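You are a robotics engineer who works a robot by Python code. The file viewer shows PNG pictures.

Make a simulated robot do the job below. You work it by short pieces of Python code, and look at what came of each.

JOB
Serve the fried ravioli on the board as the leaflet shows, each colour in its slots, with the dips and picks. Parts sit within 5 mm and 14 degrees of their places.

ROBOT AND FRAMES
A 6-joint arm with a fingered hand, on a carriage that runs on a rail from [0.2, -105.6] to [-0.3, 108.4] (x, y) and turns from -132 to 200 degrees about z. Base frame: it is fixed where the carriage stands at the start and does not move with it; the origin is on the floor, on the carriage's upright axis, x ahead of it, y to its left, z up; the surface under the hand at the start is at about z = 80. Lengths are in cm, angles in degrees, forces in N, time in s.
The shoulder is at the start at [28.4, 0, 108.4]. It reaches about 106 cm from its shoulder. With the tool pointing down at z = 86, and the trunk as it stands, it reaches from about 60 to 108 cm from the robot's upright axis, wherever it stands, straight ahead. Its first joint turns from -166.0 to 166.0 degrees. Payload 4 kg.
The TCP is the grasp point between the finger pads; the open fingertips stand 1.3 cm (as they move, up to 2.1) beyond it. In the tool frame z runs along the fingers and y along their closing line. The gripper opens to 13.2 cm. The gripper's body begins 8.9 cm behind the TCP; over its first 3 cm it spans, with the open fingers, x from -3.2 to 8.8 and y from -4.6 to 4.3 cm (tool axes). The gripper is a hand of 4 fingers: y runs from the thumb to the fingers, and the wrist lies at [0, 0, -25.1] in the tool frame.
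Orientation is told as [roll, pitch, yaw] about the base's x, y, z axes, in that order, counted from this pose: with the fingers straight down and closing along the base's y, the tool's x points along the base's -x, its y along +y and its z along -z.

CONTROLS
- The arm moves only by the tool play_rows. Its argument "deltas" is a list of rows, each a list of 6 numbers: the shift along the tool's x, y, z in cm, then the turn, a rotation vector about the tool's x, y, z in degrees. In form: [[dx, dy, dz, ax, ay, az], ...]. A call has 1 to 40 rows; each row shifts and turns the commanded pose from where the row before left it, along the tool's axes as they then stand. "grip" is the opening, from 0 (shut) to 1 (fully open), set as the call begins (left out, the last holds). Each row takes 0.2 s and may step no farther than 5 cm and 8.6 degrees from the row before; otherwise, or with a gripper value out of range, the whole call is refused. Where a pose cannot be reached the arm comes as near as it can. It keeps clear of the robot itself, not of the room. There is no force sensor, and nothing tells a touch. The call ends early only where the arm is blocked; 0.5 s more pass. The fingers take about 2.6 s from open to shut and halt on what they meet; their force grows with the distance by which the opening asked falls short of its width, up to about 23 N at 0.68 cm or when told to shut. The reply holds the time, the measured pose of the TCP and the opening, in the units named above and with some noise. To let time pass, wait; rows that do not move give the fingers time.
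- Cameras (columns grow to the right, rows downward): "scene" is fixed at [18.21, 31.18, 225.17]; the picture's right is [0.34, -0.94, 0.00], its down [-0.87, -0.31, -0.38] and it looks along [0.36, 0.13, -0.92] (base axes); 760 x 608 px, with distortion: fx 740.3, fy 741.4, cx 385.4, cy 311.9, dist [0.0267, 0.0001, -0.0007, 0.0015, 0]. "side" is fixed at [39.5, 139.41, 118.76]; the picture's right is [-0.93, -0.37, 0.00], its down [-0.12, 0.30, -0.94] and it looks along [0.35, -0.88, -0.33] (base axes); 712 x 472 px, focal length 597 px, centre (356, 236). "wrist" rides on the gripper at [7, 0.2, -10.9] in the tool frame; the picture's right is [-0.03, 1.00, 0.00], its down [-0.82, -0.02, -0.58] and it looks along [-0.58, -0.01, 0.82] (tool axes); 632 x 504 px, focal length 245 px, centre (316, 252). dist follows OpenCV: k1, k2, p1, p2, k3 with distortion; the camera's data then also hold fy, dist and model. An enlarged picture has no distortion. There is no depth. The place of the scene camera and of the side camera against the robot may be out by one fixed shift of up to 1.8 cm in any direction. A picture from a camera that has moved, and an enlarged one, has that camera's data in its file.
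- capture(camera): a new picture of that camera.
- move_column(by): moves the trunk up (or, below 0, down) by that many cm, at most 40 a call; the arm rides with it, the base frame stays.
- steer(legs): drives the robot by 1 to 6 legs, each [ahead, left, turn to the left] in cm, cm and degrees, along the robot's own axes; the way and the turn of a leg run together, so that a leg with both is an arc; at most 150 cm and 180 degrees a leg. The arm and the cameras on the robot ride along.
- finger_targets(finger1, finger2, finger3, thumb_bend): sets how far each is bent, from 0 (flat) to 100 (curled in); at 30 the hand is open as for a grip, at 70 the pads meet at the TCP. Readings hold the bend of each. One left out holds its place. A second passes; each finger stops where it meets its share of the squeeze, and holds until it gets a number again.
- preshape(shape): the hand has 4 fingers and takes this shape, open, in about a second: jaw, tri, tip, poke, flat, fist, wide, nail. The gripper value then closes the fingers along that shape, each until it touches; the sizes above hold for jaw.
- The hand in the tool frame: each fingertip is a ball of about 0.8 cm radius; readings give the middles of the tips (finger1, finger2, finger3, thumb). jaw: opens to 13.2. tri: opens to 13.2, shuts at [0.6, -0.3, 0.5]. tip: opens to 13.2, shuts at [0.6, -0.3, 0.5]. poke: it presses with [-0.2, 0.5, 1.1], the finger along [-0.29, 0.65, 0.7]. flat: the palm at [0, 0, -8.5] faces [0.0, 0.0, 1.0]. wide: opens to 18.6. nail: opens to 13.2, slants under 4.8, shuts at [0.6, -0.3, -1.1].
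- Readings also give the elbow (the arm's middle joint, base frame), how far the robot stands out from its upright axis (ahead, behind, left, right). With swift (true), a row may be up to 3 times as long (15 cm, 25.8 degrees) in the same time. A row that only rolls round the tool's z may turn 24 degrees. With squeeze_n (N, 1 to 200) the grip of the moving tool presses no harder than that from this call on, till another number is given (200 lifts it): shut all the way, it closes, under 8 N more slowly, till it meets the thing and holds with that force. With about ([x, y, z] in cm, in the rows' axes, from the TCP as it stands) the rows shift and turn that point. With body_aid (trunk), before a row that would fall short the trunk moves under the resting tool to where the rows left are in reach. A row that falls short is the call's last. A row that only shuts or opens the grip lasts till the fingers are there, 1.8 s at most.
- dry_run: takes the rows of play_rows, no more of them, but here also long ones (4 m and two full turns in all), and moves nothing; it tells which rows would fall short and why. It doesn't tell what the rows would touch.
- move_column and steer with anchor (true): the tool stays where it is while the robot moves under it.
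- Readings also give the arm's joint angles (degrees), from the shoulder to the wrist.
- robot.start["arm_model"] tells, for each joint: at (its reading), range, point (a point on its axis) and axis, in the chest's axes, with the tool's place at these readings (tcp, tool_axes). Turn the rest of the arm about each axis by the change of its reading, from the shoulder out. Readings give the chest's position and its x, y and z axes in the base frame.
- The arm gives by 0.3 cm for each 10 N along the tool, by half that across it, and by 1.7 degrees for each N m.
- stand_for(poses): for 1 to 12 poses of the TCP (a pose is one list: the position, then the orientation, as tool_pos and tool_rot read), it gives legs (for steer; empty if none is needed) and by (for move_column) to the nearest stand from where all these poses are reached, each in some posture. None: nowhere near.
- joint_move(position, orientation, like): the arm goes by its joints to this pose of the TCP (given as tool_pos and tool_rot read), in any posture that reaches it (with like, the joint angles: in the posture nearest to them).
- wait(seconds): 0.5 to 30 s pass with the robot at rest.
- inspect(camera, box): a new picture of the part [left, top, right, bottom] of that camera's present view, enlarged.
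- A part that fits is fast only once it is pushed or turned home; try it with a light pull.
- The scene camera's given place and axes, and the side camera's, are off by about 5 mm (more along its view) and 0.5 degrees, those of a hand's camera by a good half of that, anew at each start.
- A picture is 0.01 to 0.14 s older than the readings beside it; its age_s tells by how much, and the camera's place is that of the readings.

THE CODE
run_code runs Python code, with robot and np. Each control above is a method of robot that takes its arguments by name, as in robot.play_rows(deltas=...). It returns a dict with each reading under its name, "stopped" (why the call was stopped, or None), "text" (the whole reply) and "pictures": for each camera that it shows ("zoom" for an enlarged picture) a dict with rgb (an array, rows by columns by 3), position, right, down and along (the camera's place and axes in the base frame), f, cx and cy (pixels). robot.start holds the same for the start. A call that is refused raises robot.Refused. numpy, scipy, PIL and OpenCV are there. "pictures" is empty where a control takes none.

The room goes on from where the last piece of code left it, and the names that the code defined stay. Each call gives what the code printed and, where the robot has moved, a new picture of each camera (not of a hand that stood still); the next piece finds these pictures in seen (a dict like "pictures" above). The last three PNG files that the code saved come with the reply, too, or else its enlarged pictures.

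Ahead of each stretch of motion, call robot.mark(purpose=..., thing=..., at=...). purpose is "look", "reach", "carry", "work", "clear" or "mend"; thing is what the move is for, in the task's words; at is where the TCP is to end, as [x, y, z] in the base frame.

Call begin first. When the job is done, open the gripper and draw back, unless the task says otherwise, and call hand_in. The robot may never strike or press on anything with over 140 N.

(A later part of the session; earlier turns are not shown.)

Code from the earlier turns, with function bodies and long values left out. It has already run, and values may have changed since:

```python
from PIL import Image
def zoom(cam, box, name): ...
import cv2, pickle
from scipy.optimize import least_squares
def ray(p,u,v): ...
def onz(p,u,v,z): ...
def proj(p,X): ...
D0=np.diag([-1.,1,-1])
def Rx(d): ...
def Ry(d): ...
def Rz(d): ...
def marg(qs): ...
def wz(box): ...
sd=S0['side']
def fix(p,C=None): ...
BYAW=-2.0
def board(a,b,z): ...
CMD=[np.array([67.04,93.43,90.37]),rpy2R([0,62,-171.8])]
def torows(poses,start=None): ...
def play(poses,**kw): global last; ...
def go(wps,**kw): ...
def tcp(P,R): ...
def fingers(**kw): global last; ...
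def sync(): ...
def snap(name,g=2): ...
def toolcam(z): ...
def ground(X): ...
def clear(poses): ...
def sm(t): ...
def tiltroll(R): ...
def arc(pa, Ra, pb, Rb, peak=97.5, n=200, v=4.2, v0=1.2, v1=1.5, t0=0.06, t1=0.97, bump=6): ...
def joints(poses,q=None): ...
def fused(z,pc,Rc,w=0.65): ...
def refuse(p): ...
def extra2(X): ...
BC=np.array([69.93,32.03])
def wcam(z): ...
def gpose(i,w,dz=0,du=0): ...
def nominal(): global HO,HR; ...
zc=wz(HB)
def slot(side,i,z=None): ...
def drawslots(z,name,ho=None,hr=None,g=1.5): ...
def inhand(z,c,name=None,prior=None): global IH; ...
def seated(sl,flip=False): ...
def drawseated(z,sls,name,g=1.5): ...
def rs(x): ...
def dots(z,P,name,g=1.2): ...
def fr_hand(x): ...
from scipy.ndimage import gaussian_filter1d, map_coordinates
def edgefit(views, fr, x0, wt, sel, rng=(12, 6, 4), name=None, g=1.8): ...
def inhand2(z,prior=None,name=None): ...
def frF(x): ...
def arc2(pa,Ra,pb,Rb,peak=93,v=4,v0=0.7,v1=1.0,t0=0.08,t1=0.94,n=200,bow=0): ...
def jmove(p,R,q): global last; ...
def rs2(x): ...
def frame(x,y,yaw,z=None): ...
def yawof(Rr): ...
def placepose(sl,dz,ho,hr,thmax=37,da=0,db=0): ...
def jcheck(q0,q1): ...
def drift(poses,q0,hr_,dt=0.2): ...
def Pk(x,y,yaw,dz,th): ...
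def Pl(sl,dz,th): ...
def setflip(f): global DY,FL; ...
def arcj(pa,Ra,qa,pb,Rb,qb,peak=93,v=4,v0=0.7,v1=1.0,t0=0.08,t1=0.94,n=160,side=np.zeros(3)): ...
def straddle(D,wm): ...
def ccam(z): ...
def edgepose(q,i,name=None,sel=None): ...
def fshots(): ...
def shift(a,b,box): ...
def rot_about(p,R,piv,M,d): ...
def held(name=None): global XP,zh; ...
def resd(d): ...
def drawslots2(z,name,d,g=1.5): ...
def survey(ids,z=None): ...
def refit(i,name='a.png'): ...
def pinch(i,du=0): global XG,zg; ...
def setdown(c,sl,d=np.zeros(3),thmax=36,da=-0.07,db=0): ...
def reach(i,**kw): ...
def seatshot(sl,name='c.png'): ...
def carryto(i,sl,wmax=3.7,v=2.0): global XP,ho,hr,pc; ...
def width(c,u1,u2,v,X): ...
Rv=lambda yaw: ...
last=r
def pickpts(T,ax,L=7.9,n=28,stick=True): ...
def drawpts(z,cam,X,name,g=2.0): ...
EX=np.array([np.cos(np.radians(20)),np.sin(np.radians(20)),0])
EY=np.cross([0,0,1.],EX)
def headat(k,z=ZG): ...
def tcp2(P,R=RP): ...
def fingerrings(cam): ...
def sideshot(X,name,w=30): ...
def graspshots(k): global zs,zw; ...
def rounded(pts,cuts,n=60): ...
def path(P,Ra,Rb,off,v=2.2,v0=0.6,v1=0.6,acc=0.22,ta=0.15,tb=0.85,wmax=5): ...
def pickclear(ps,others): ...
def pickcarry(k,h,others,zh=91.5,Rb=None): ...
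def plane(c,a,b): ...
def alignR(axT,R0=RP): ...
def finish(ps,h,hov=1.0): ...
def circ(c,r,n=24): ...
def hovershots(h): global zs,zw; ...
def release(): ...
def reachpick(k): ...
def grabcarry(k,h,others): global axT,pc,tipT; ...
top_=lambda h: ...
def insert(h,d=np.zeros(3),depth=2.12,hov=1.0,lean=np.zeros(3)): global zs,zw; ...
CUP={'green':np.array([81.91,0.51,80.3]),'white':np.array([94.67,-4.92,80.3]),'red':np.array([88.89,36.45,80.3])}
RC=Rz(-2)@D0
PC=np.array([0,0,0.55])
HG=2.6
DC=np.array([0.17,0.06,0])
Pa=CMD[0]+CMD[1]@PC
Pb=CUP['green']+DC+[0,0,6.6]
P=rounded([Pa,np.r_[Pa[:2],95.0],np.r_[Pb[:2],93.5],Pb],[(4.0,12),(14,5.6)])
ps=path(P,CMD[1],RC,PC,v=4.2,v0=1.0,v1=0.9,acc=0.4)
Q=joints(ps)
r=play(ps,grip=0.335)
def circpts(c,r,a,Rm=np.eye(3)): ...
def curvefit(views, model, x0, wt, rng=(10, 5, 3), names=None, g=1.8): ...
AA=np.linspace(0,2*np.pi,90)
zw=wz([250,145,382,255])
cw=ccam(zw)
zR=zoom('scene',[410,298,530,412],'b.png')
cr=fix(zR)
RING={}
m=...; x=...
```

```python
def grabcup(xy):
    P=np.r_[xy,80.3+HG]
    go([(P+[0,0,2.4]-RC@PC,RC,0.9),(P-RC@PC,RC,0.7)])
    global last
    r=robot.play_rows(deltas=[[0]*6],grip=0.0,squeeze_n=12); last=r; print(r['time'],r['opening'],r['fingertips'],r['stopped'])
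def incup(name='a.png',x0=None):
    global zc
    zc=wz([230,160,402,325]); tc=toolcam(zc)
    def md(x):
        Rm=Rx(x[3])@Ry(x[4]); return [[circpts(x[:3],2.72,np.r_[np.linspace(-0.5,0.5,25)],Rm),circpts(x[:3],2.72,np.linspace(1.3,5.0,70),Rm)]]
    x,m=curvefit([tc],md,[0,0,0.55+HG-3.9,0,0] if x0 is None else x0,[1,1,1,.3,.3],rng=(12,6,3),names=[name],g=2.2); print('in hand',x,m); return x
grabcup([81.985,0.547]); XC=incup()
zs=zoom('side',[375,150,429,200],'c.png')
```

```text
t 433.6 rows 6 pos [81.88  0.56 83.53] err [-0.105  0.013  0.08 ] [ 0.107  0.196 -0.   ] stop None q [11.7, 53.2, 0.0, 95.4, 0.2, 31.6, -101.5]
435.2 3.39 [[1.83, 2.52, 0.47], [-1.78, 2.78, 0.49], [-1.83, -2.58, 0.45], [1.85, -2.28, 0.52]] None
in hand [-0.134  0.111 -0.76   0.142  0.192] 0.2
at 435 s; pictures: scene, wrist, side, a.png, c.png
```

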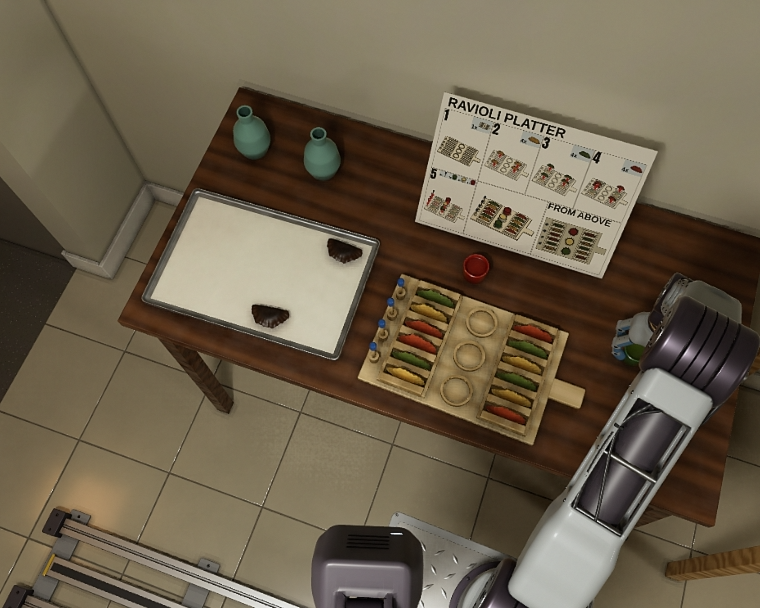

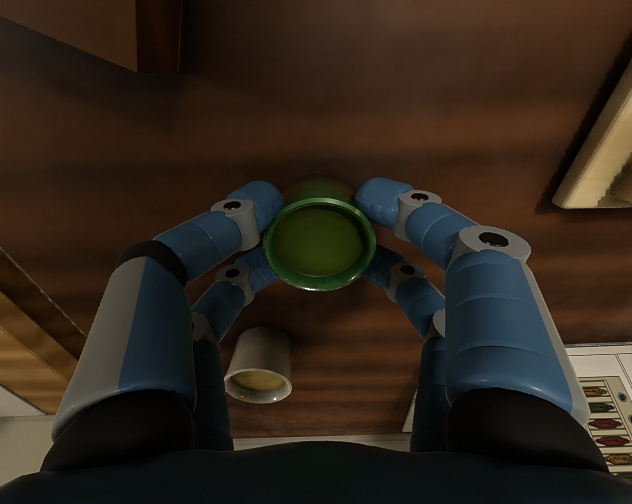

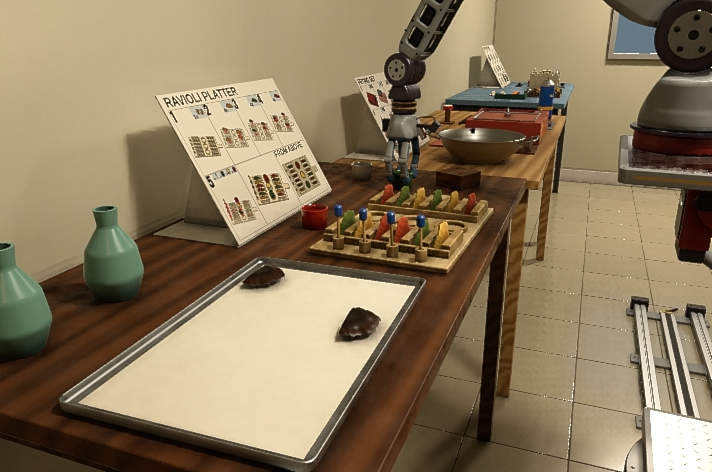

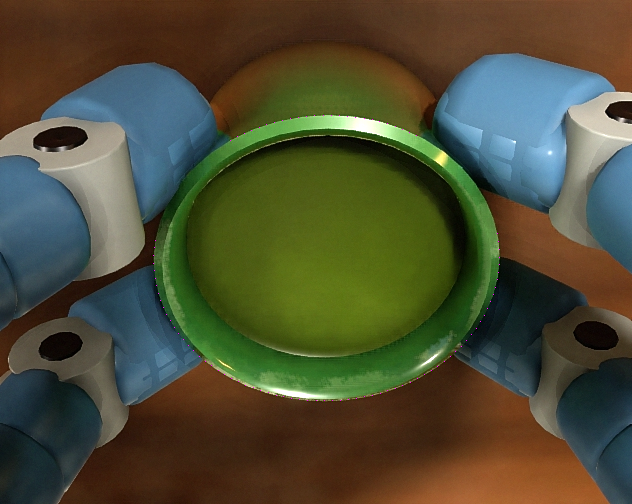

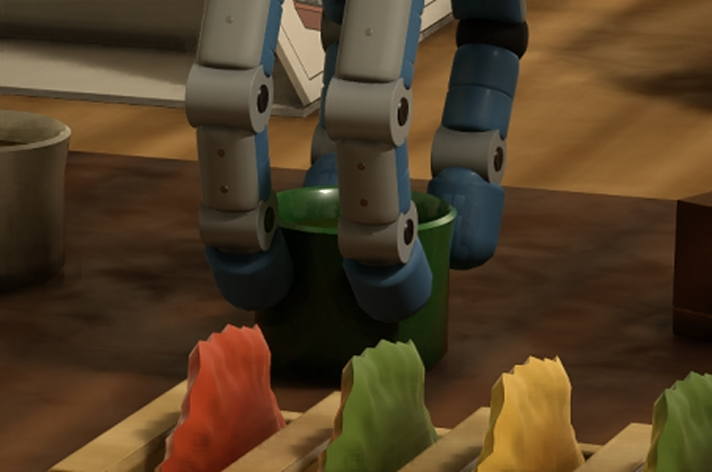

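```python
RG={'green':np.array([62.12,32.32,82.2]),'white':np.array([70.02,32.04,82.2]),'red':np.array([77.91,31.77,82.2])}
def cupbottom(x): return x[:3]+Rx(x[3])@Ry(x[4])@np.array([0,0,3.9])
def carrycup(k,zc_=89.3,cuts=[(5.0,9),(10,4.5)],hov=0.8,dc=DC):
    off=cupbottom(XC); Pa=CMD[0]+CMD[1]@off; Pb=RG[k]+dc+[0,0,hov]
    robot.mark(purpose="carry",thing=k+" dip",at=(np.r_[RG[k][:2],81.39]-RC@off).tolist())
    P=rounded([Pa,np.r_[Pa[:2],zc_],np.r_[Pb[:2],zc_],Pb],cuts)
    ps=path(P,CMD[1],RC,off,v=2.0,v0=0.45,v1=0.45,acc=0.2); Q=joints(ps)
    B=np.array([p+R@off for p,R in ps]); b=(B-np.r_[BC[:2],0])@Rz(BYAW)
    over=(np.abs(b[:,0])<14)&(np.abs(np.abs(b[:,1])-10.5)<7.0)
    print('rows',len(ps),'q6min',Q[:,5].min().round(),'marg',marg(Q).min().round(),'lowest over racks',B[over,2].min() if over.any() else None)
    assert Q[:,5].min()>7 and marg(Q).min()>3 and (not over.any() or B[over,2].min()>87.3)
    play(ps); print(last['opening'],last['fingertips'])
def ringshot(k,name='b.png'):
    global zr
    zr=wz([235,130,397,259]); Image.fromarray(np.clip(zr['rgb']*1.8,0,255).astype(np.uint8)).save(name)
    zs=sideshot(RG[k]+[0,0,2],'c.png',40); globals()['zs']=zs
carrycup('green'); XC=incup(x0=XC); ringshot('green')
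```

```text
rows 32 q6min 13.0 marg 19.0 lowest over racks 89.09356991266228
t 442.0 rows 32 pos [62.   32.3  86.14] err [-0.166  0.017  0.   ] [ 0.103  0.096 -0.   ] stop None q [-27.0, 38.7, 0.0, 128.4, 0.8, 12.9, -63.3]
3.42 [[1.77, 2.37, 0.47], [-1.72, 2.67, 0.47], [-1.75, -2.55, 0.47], [1.91, -2.26, 0.45]]
in hand [-0.131  0.112 -0.827  0.396  1.186] 0.33
at 442 s; pictures: scene, wrist, side, a.png, b.png, c.png
```

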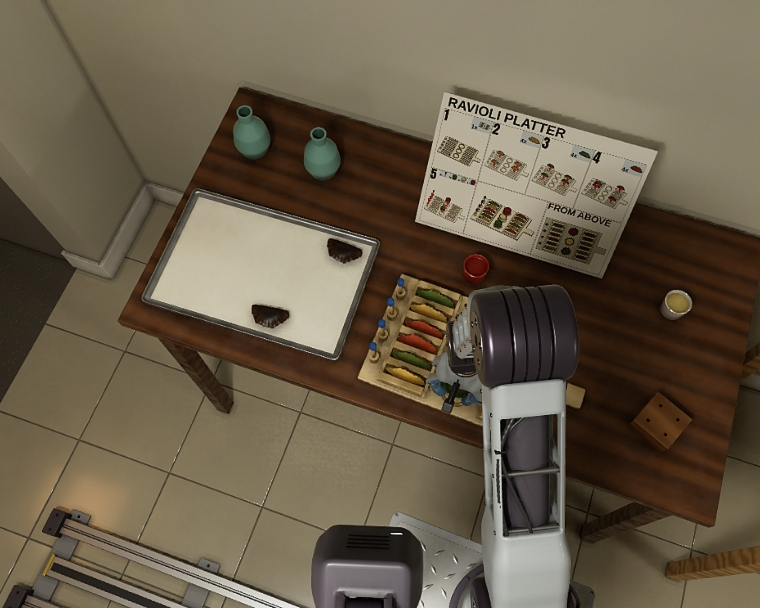

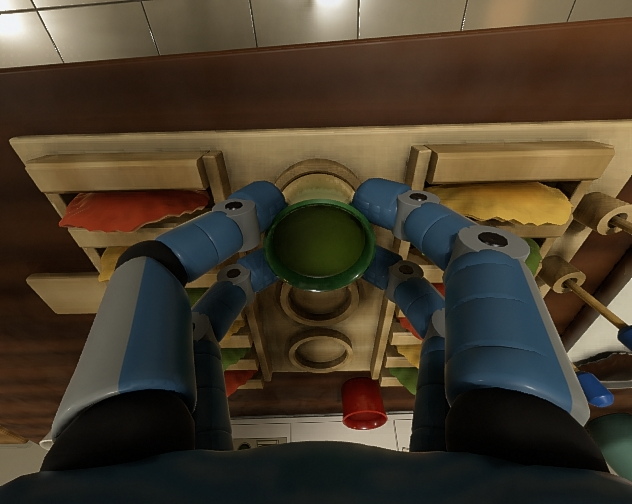

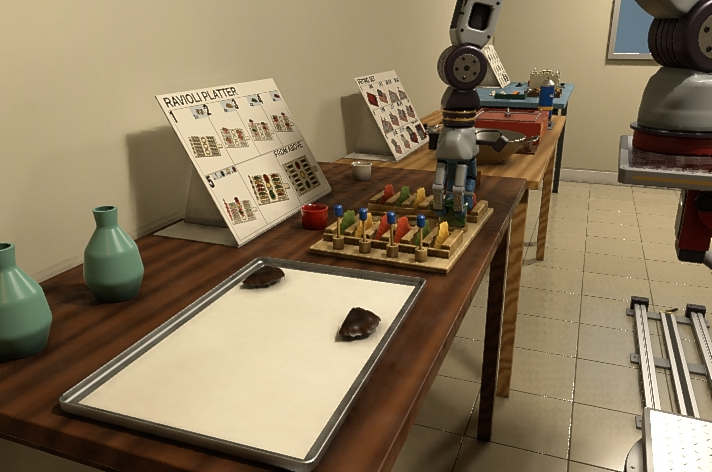

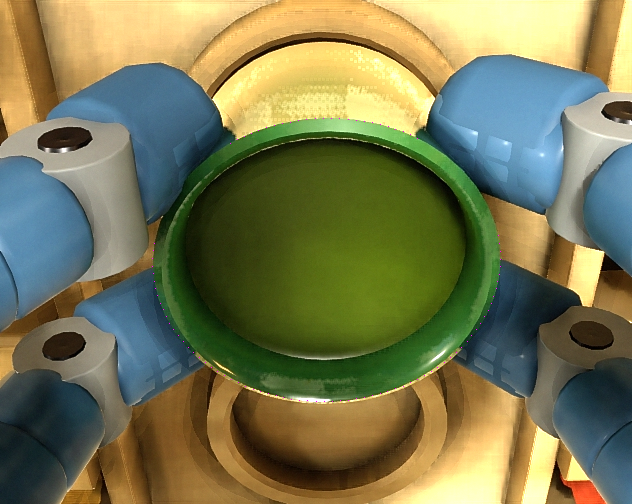

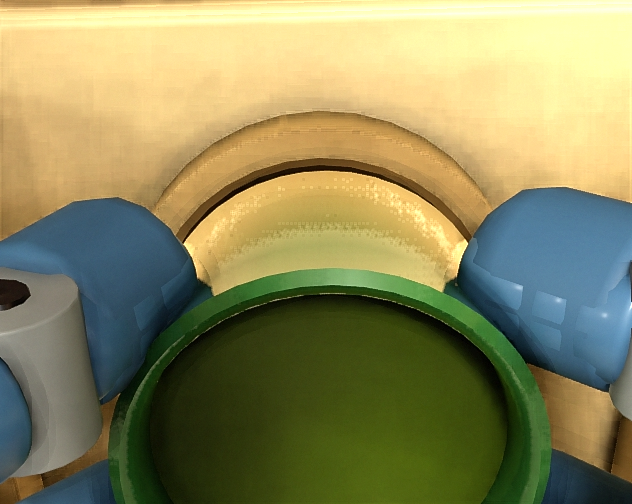

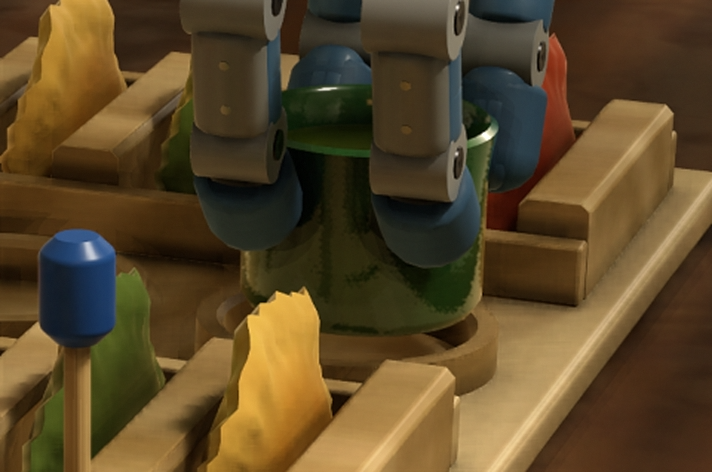

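```python
cw=ccam(zr); cs=fix(zs)
AN=np.linspace(np.pi-0.95,np.pi+0.95,50)
x,m=curvefit([cw],lambda x:[[circpts(x[:3],x[3],AN),circpts(x[:3]-[0,0,0.81],x[4],AN[6:-6])]],[*(RG['green']+DC),2.62,3.2],[1,1,1000,1,1],rng=(8,4,3),names=['a.png']); print('ring wrist',x,m); xr=x
# cup bottom silhouette: tangent circle
x,m=curvefit([cw],lambda x:[[circpts(x[:3],x[3],AN)]],[*(CMD[0]+CMD[1]@cupbottom(XC)+[0,0,0.2]),2.5],[1,1,1000,1000],rng=(8,4,3),names=['b.png']); print('cup bottom wrist',x,m,'by rim',CMD[0]+CMD[1]@cupbottom(XC),'rim',CMD[0]+CMD[1]@XC[:3])
def hz(c,u,v,X):
    o,d=ray(c,u,v); n=(X-o)*[1,1,0]; return o+d*((X-o)@n)/(d@n)
X=RG['green']
L,R_=hz(cs,195,322,X),hz(cs,498,338,X); print('ring side',(L+R_)/2,np.linalg.norm(L-R_))
L,R_=hz(cs,241,275,X),hz(cs,482.5,287,X); print('cup side',(L+R_)/2,np.linalg.norm(L-R_))
zz=zoom('side',[430,195,480,228],'c.png')
drawpts(zz,fix(zz),np.vstack([circpts(X,2.62,AA[::2]),circpts(X,3.2,AA[::2])]),'c.png',1.8)
```

```text
ring wrist [62.711 32.33  82.2    2.84   3.556] 0.15
cup bottom wrist [62.215 32.38  83.267  2.5  ] 0.33 by rim [62.219 32.366 83.067] rim [62.301 32.39  86.966]
ring side [62.259 32.349 82.247] 6.4059669976587585
cup side [61.993 32.293 83.359] 5.084692014737473
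at 442 s; pictures: a.png, b.png, c.png
```

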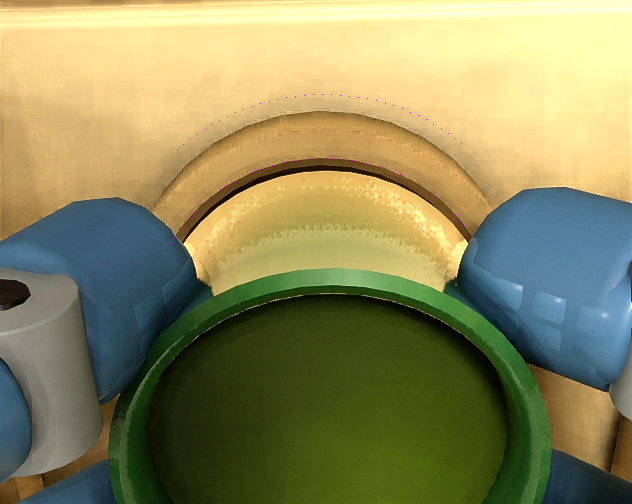

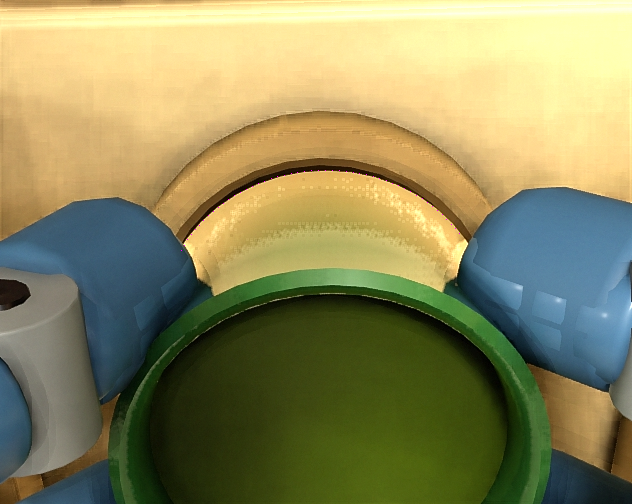

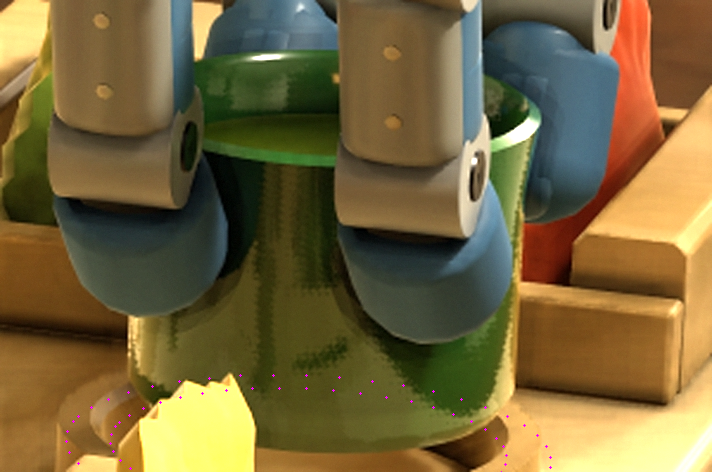

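```python
def lowercup(k,d):
    zb=(CMD[0]+CMD[1]@cupbottom(XC))[2]; p=CMD[0]+[d[0],d[1],0]; R=CMD[1]
    go([(p-[0,0,zb-82.55],R,0.3),(p-[0,0,zb-81.37],R,0.3)]); x=incup(x0=XC); print('rim z',(CMD[0]+CMD[1]@x[:3]).round(2),'expected',81.39+3.9); ringshot(k)
lowercup('green',[0.28,-0.04])
```

```text
t 443.4 rows 6 pos [62.4  32.25 84.7 ] err [-0.046  0.007  0.258] [ 0.103  0.096 -0.   ] stop None q [-26.7, 40.9, 0.0, 127.5, 0.8, 11.6, -63.6]
in hand [-0.133  0.089 -0.88   0.167  0.674] 0.26
rim z [62.58 32.33 85.32] expected 85.29
at 443 s; pictures: scene, wrist, side, a.png, b.png, c.png
```

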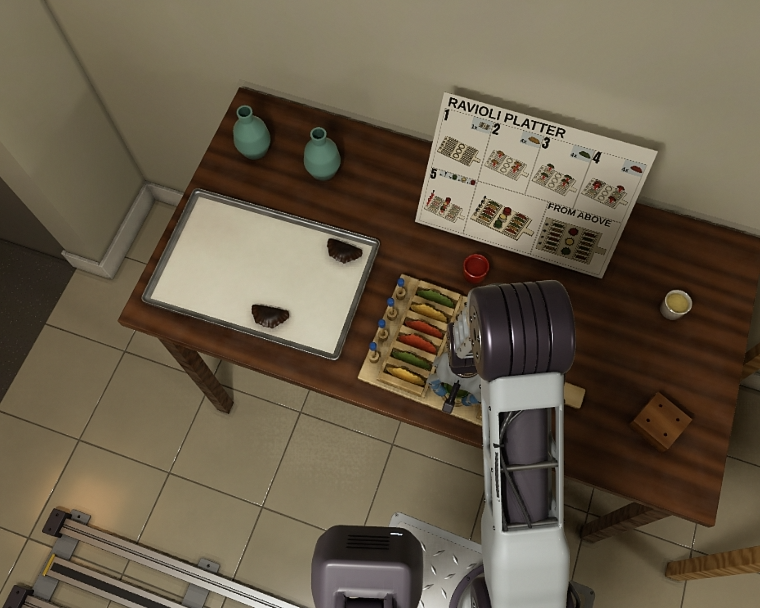

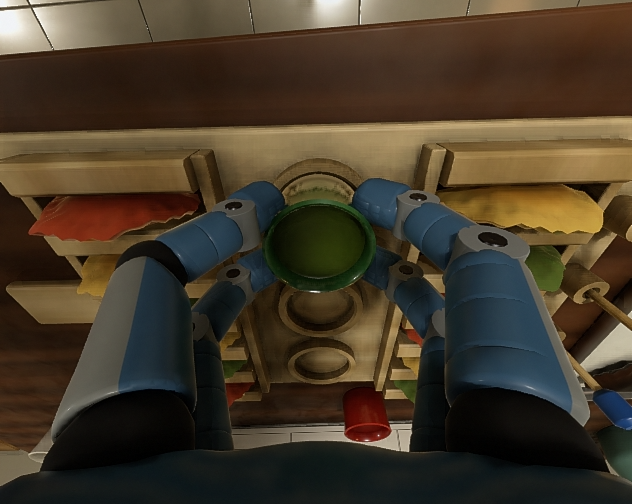

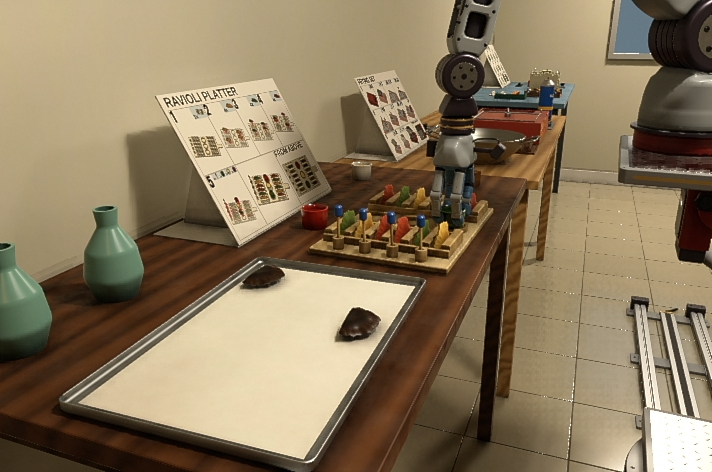

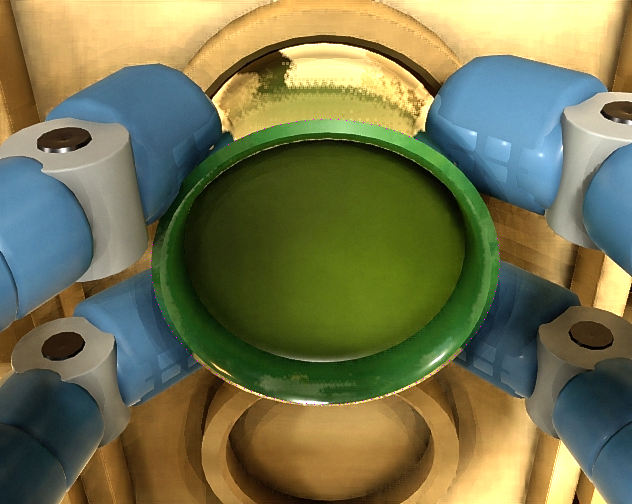

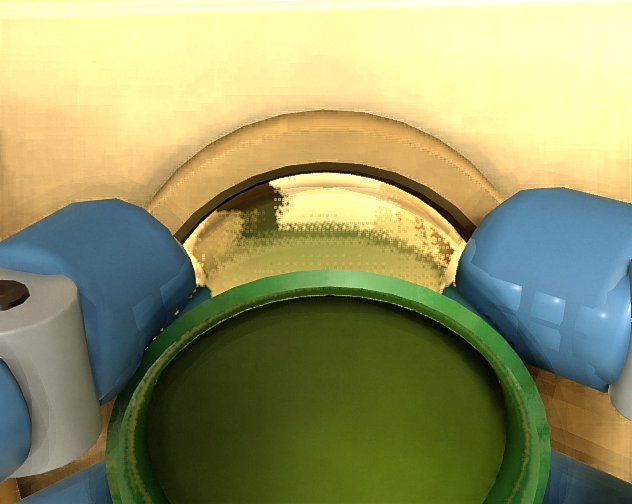

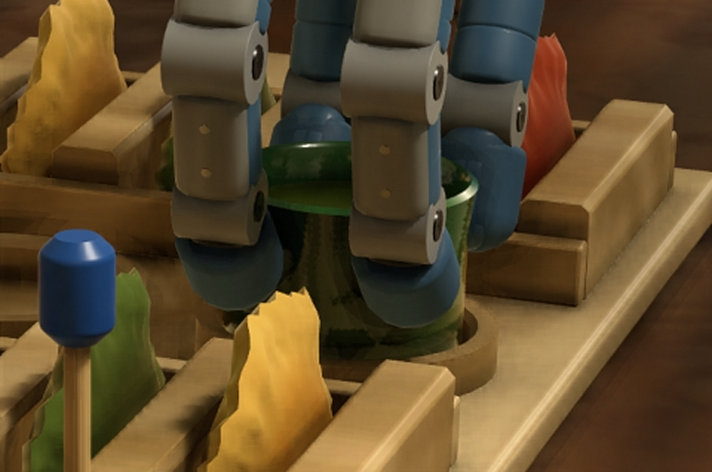

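```python
cs=fix(zs); X=np.array([62.26,32.32,85.3])
print('right end',hz(cs,479.5,183,X),'front',onz(cs,315,211,85.29),'back',onz(cs,330,142,85.29))
drawpts(zs,cs,circpts(X,2.72,AA[::2]),'a.png',1.8)
```

```text
right end [59.7   31.778 85.636] front [62.717 33.885 85.29 ] back [63.602 28.678 85.29 ]
at 443 s; pictures: a.png
```

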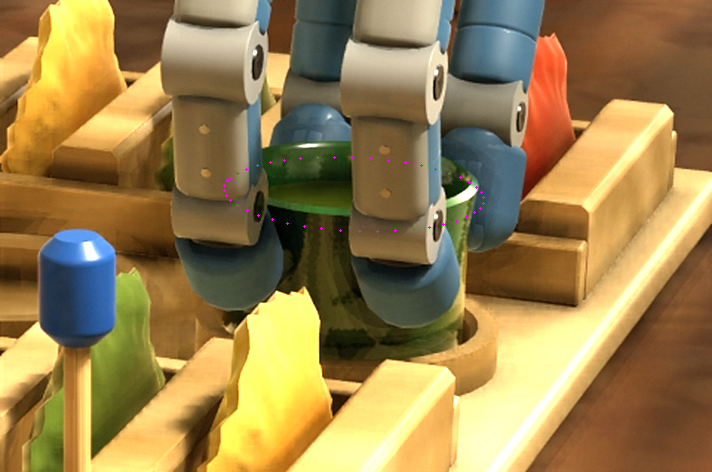

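```python
zq=wz([260,285,380,392]); Image.fromarray(np.clip(zq['rgb']*2.4,0,255).astype(np.uint8)).save('a.png')
u,v_=proj(fix(sd),RG['red'])[0]; zs2=zoom('side',[int(u-25),int(v_-18),int(u+55),int(v_+35)],'b.png')
Image.fromarray(np.clip(zs2['rgb']*1.7,0,255).astype(np.uint8)).save('b.png')
zs3=zoom('side',[440,210,490,243],'c.png'); Image.fromarray(np.clip(zs3['rgb']*1.7,0,255).astype(np.uint8)).save('c.png')
```

```text
at 443 s; pictures: a.png, b.png, c.png
```

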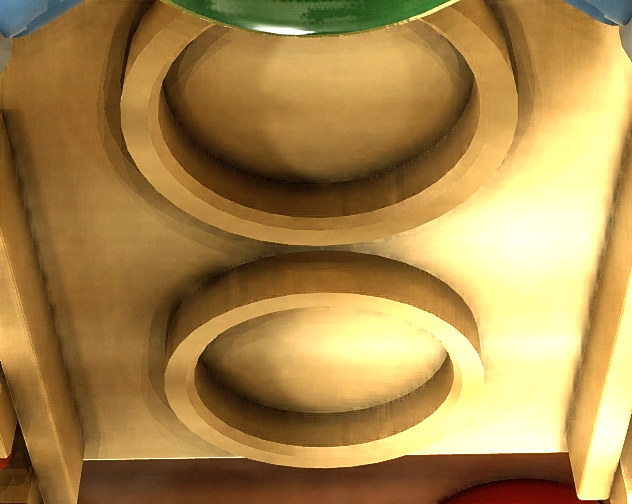

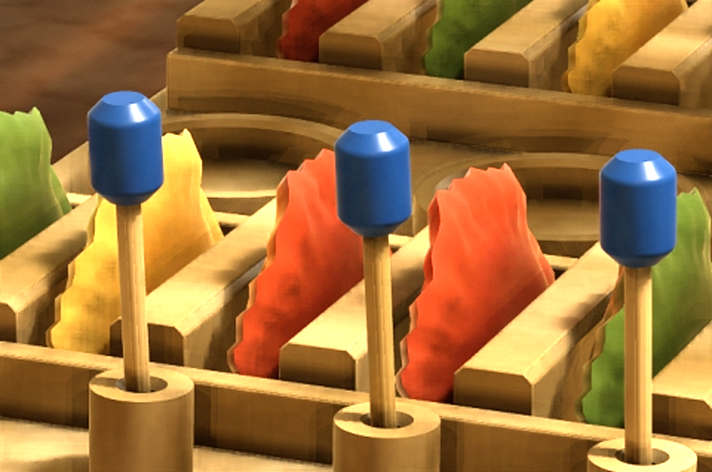

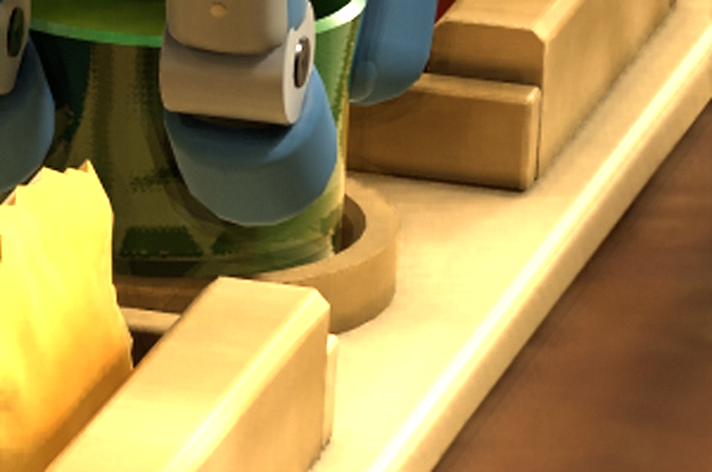

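```python
cq=ccam(zq); cq['position']=cq['position']+[0,0,0.3]
for nm,t,b in (('far inner',(325,446),(325,412)),('mid inner',(320,218),(320,183)),('far outer',(325,293),(325,251))):
    T=onz(cq,*t,82.2); print(nm,T,hz(cq,*b,T))
AF=np.linspace(-1.9,1.9,60)
x,m=curvefit([cq],lambda x:[[circpts(x[:3],x[3],AF),circpts(x[:3],x[4],AF)]],[70.3,32.05,82.2,2.66,3.25],[1,1,1000,1,1],rng=(8,4,3),names=['a.png'],g=2.4); print('mid',x,m)
x,m=curvefit([cq],lambda x:[[circpts(x[:3],x[3],AA),circpts(x[:3],x[4],AA)]],[78.1,31.8,82.2,2.66,3.25],[1,1,1000,1,1],rng=(8,4,3),names=['b.png'],g=2.4); print('far',x,m)
c3_=fix(zs3); X=np.array([59.0,31.6,82.2])
print('outer right top/bot',hz(c3_,399,225,X),hz(c3_,396,290,X),'inner right',hz(c3_,365,225,X),'cup right',hz(c3_,342,225,X))
```

```text
far inner [81.137 31.681 82.2  ] [81.138 31.699 81.439]
mid inner [73.208 31.963 82.2  ] [73.209 31.978 81.432]
far outer [75.484 31.946 82.2  ] [75.484 31.968 81.274]
mid [70.536 32.069 82.2    2.66   3.295] 0.28
far [78.285 31.752 82.2    2.851  3.109] 0.32
outer right top/bot [59.138 31.625 82.457] [59.125 31.622 81.546] inner right [59.575 31.704 82.43 ] cup right [59.871 31.757 82.412]
at 443 s; pictures: a.png, b.png
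```

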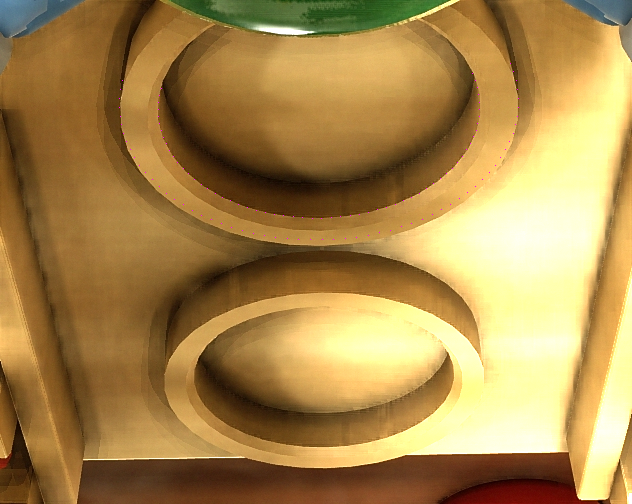

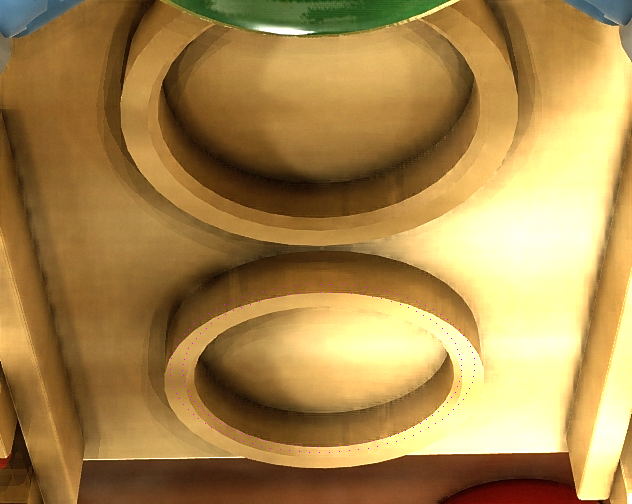

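```python
def letgo(k):
    global last
    robot.mark(purpose="clear",thing=k+" dip",at=(CMD[0]+[0,0,4]).tolist())
    r=robot.play_rows(deltas=[[0]*6],grip=0.335); last=r; print(r['time'],r['opening'],r['tool_pos'],r['stopped'])
def reachcup(k,zt=91.5,cuts=[(4.0,9),(12,3.6)]):
    global zw
    Pa=CMD[0]+CMD[1]@PC; Pb=CUP[k]+[0.1,0.04,6.6]
    robot.mark(purpose="reach",thing=k+" dip",at=(CUP[k]+[0,0,HG+0.55]).tolist())
    P=rounded([Pa,np.r_[Pa[:2],zt],np.r_[Pb[:2],zt],Pb],cuts)
    ps=path(P,CMD[1],RC,PC,v=4.0,v0=0.9,v1=0.9,acc=0.4); Q=joints(ps); print(len(ps),Q[:,5].min().round(),marg(Q).min().round(),Q[-1].round())
    assert Q[:,5].min()>7 and marg(Q).min()>3
    play(ps)
    zw=wz([250,145,382,255]); x,m=curvefit([ccam(zw)],lambda x:[[circpts(x[:3],x[3],AA)]],[*Pb[:2],84.2,2.72],[1,1,1000,1],rng=(16,6,3),names=['a.png'],g=2.0); print('rim',x,m,'cmd',CMD[0]); return x
letgo('green'); xw=reachcup('white')
zR=zoom('scene',[410,298,530,412],'b.png'); zs=sideshot(RG['green']+[0,0,2],'c.png',40)
```

```text
444.8 6.17 [62.35, 32.32, 84.45] None
18 13.0 19.0 [  14.   65.    0.   60.   -0.   55. -103.]
t 448.9 rows 18 pos [94.72 -4.74 87.52] err [-0.05  0.14  0.07] [-0.103 -0.097  0.1  ] stop None q [13.5, 64.5, 0.0, 60.8, -0.1, 54.6, -103.0]
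rim [94.833 -4.937 84.2    2.709] 0.24 cmd [94.77 -4.88 87.45]
at 449 s; pictures: scene, wrist, side, a.png, b.png, c.png
```

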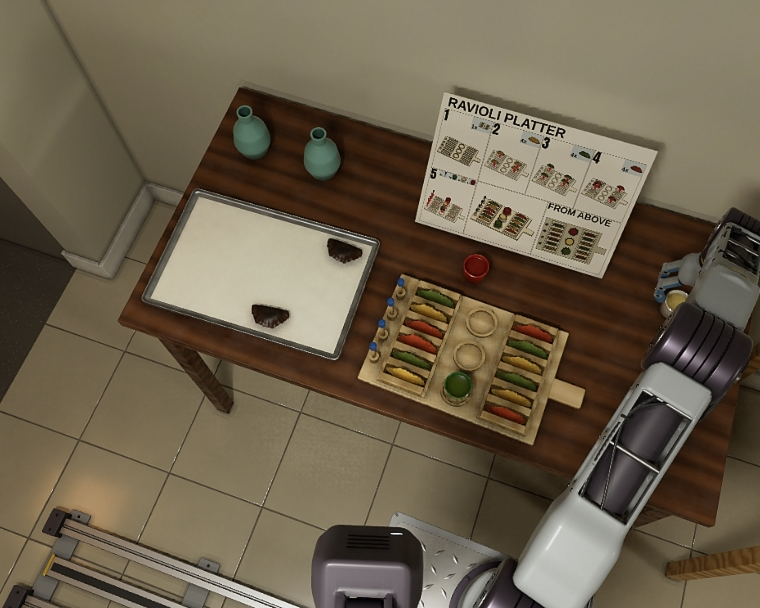

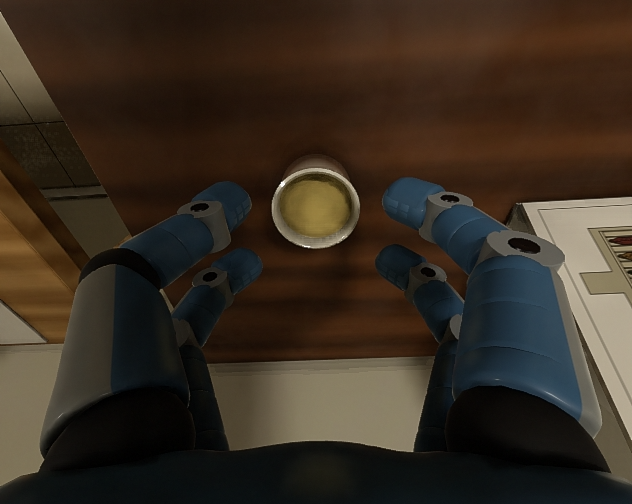

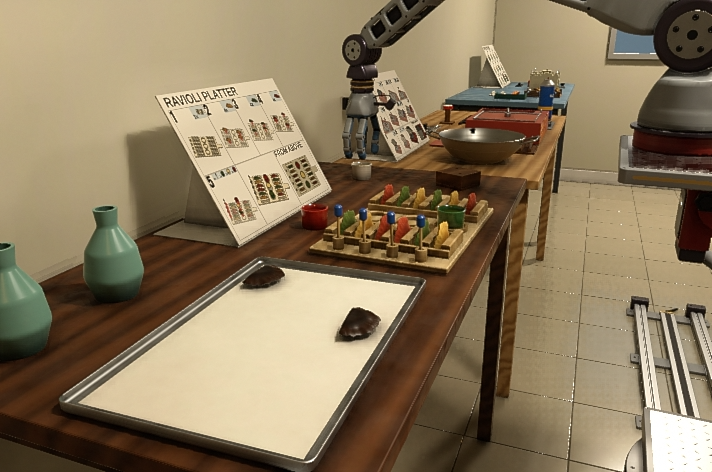

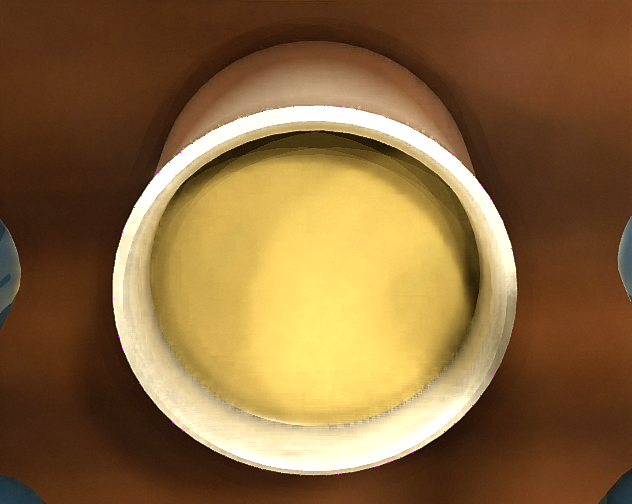

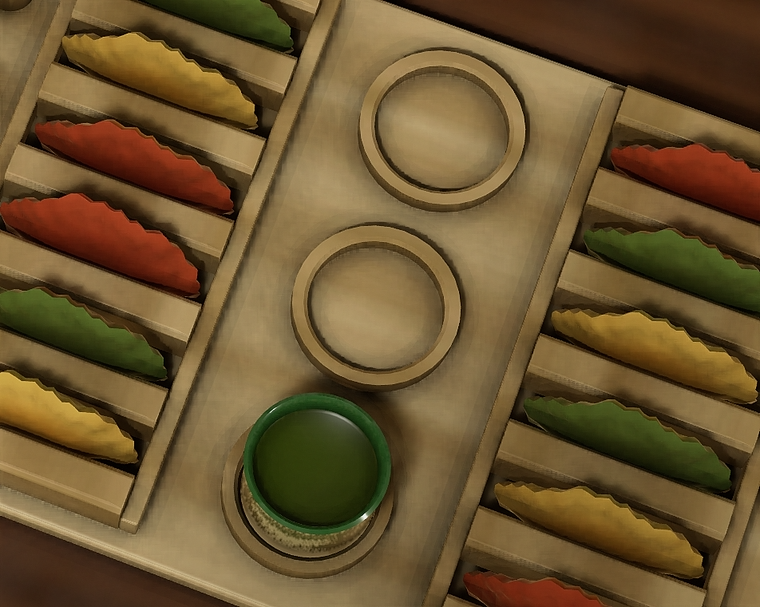

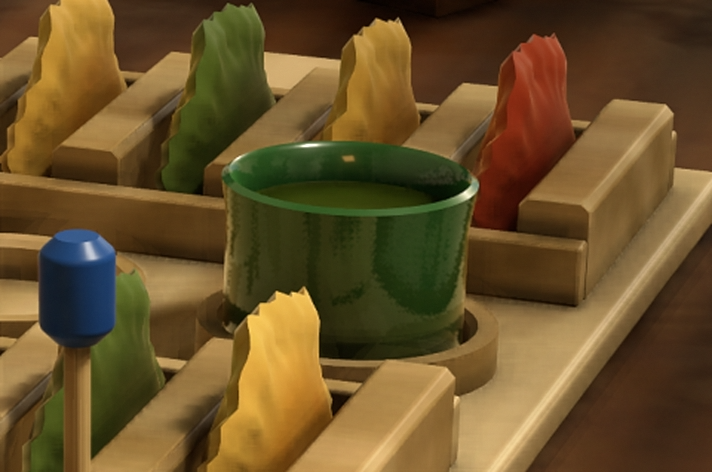

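```python
RG={'green':np.array([62.25,32.32,82.45]),'white':np.array([70.06,32.05,82.45]),'red':np.array([77.87,31.78,82.45])}
grabcup(xw[:2]); XC=incup()
assert 3.0<last['opening']<4.1 and np.abs(XC[:2]).max()<0.4 and np.abs(XC[3:]).max()<2.5
carrycup('white',hov=0.75,dc=np.array([0.27,0.0,0])); XC=incup(x0=XC); ringshot('white')
```

```text
t 450.6 rows 6 pos [94.83 -4.82 83.47] err [-0.003  0.117  0.02 ] [-0.203 -0.093  0.1  ] stop None q [13.5, 68.3, 0.0, 59.5, -0.2, 52.1, -103.0]
452.3 3.49 [[1.83, 2.5, 0.48], [-1.78, 2.69, 0.48], [-1.77, -2.48, 0.54], [1.91, -2.43, 0.51]] None
in hand [-0.041  0.09  -0.8   -0.029  0.453] 0.02
rows 35 q6min 22.0 marg 31.0 lowest over racks 88.84109411644788
t 459.7 rows 35 pos [70.13 31.97 86.4 ] err [-0.186  0.011  0.1  ] [-0.104 -0.096 -0.1  ] stop None q [-22.8, 42.6, 0.0, 115.8, -0.5, 21.5, -66.3]
3.42 [[1.83, 2.5, 0.48], [-1.81, 2.61, 0.49], [-1.77, -2.48, 0.54], [1.9, -2.27, 0.52]]
in hand [-0.025  0.073 -0.824 -0.226  0.843] 0.25
at 460 s; pictures: scene, wrist, side, a.png, b.png, c.png
```

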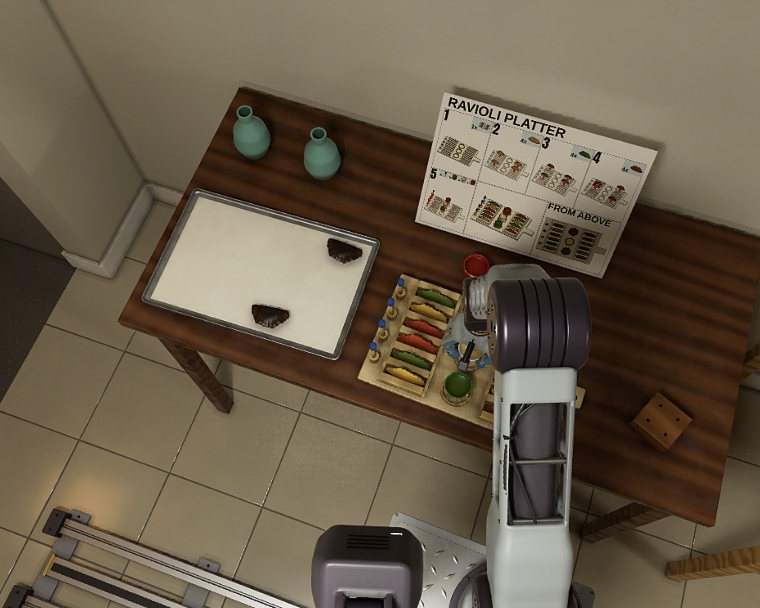

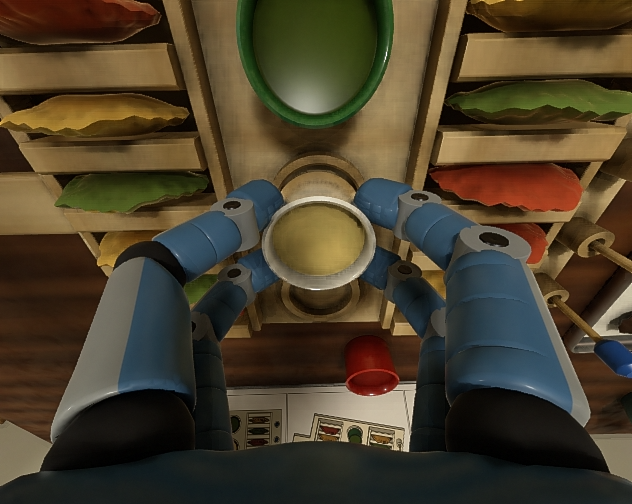

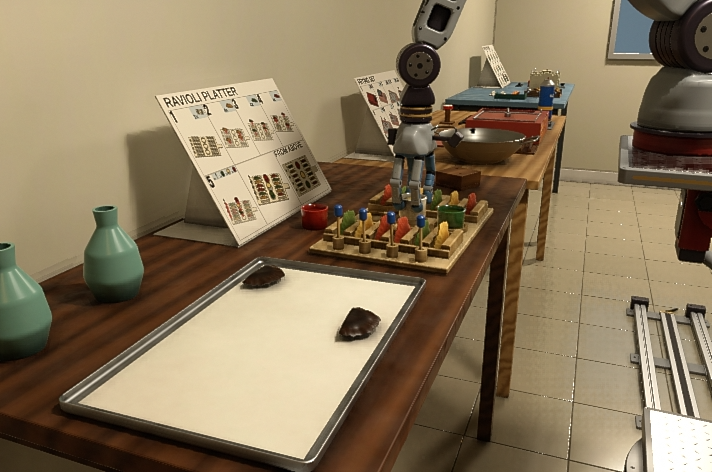

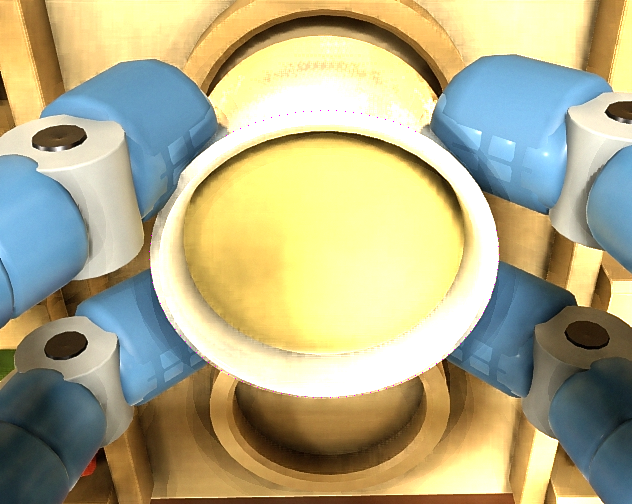

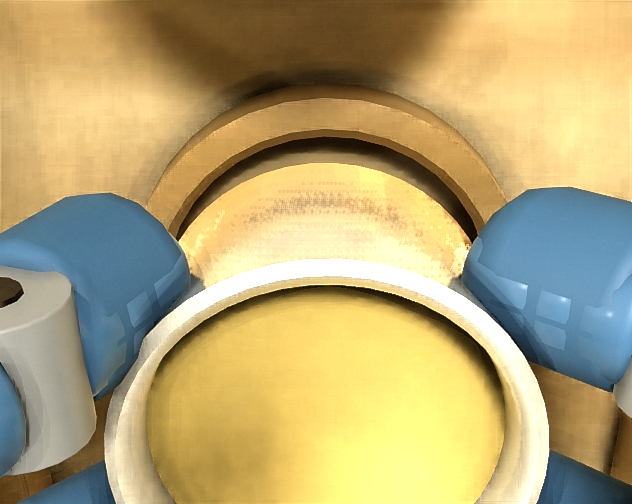

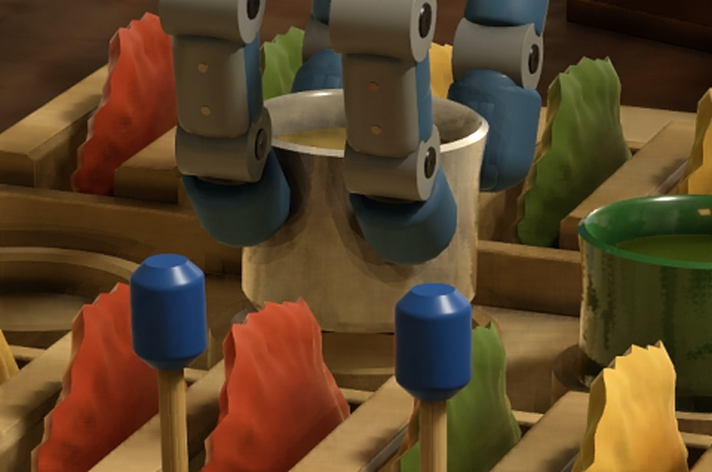

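```python
def ringoff(k,x0):
    cw=ccam(zr)
    xr,m=curvefit([cw],lambda x:[[circpts(x[:3],x[3],AN)]],[*x0,82.2,2.63],[1,1,1000,1000],rng=(7,4,3),names=['a.png'],g=1.5); print('ring',xr,m)
    xb,m=curvefit([cw],lambda x:[[circpts(x[:3],x[3],AN)]],[*(CMD[0]+CMD[1]@cupbottom(XC)+[0,0,0.2]),2.5],[1,1,1000,1000],rng=(6,4,3),names=['b.png'],g=1.5); print('cup bottom',xb,m,'by rim',CMD[0]+CMD[1]@cupbottom(XC))
    return xr[:2]-xb[:2]
e=onz(ccam(zr),325,138,82.2); print(e)
d=ringoff('white',[e[0]+2.63,e[1]]); print('d',d)
cs=fix(zs); X=RG['white']; L,R_=hz(cs,243,280,X),hz(cs,476,288,X); print('cup side',(L+R_)/2,np.linalg.norm(L-R_),'ring',X)
```

```text
[67.785 32.219 82.2  ]
ring [70.388 32.1   82.2    2.63 ] 0.23
cup bottom [70.257 32.043 83.424  2.5  ] 0.45 by rim [70.287 32.048 83.224]
d [0.131 0.057]
cup side [69.988 32.03  83.524] 5.07214239532717 ring [70.06 32.05 82.45]
at 460 s; pictures: a.png, b.png
```

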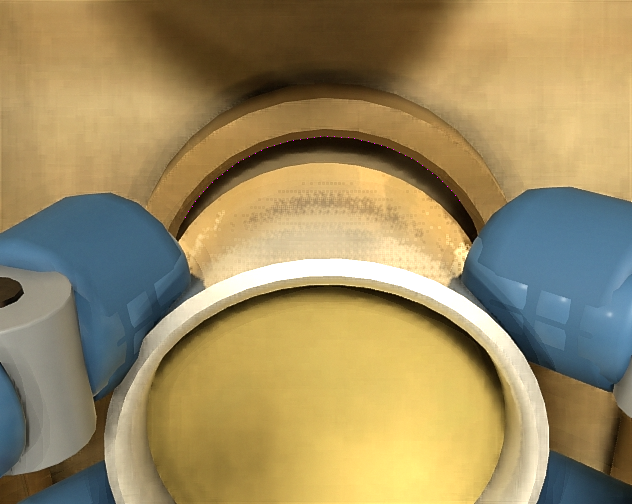

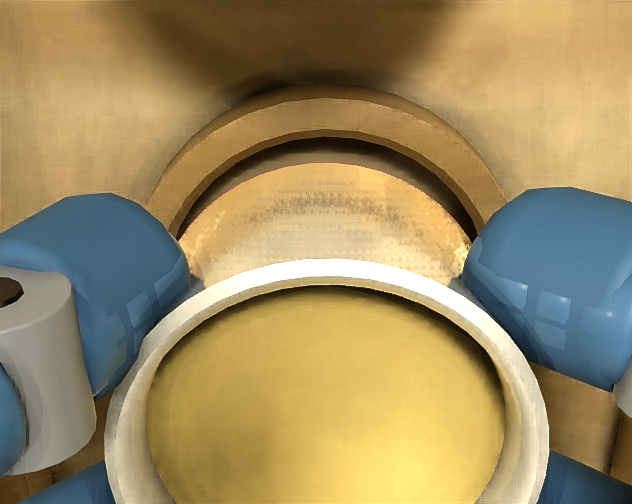

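```python
def lowercup(k,d,zt=81.56):
    zb=(CMD[0]+CMD[1]@cupbottom(XC))[2]; p=CMD[0]+[d[0],d[1],0]; R=CMD[1]
    go([(p-[0,0,zb-82.75],R,0.3),(p-[0,0,zb-zt],R,0.3)]); x=incup(x0=XC); print('rim z',(CMD[0]+CMD[1]@x[:3]).round(2)); ringshot(k)
    drawpts(zs,fix(zs),circpts(np.r_[RG[k][:2],85.6],2.72,AA[::2]),'c.png',1.4)
lowercup('white',[0.09,0.05])
```

```text
t 461.1 rows 6 pos [70.3  31.95 84.86] err [-0.106 -0.059  0.224] [-0.203 -0.093  0.1  ] stop None q [-22.8, 44.6, 0.0, 115.2, -0.5, 20.1, -66.3]
in hand [-0.029  0.07  -0.834 -0.265  0.482] 0.21
rim z [70.44 32.08 85.47]
at 461 s; pictures: scene, wrist, side, a.png, b.png, c.png
```

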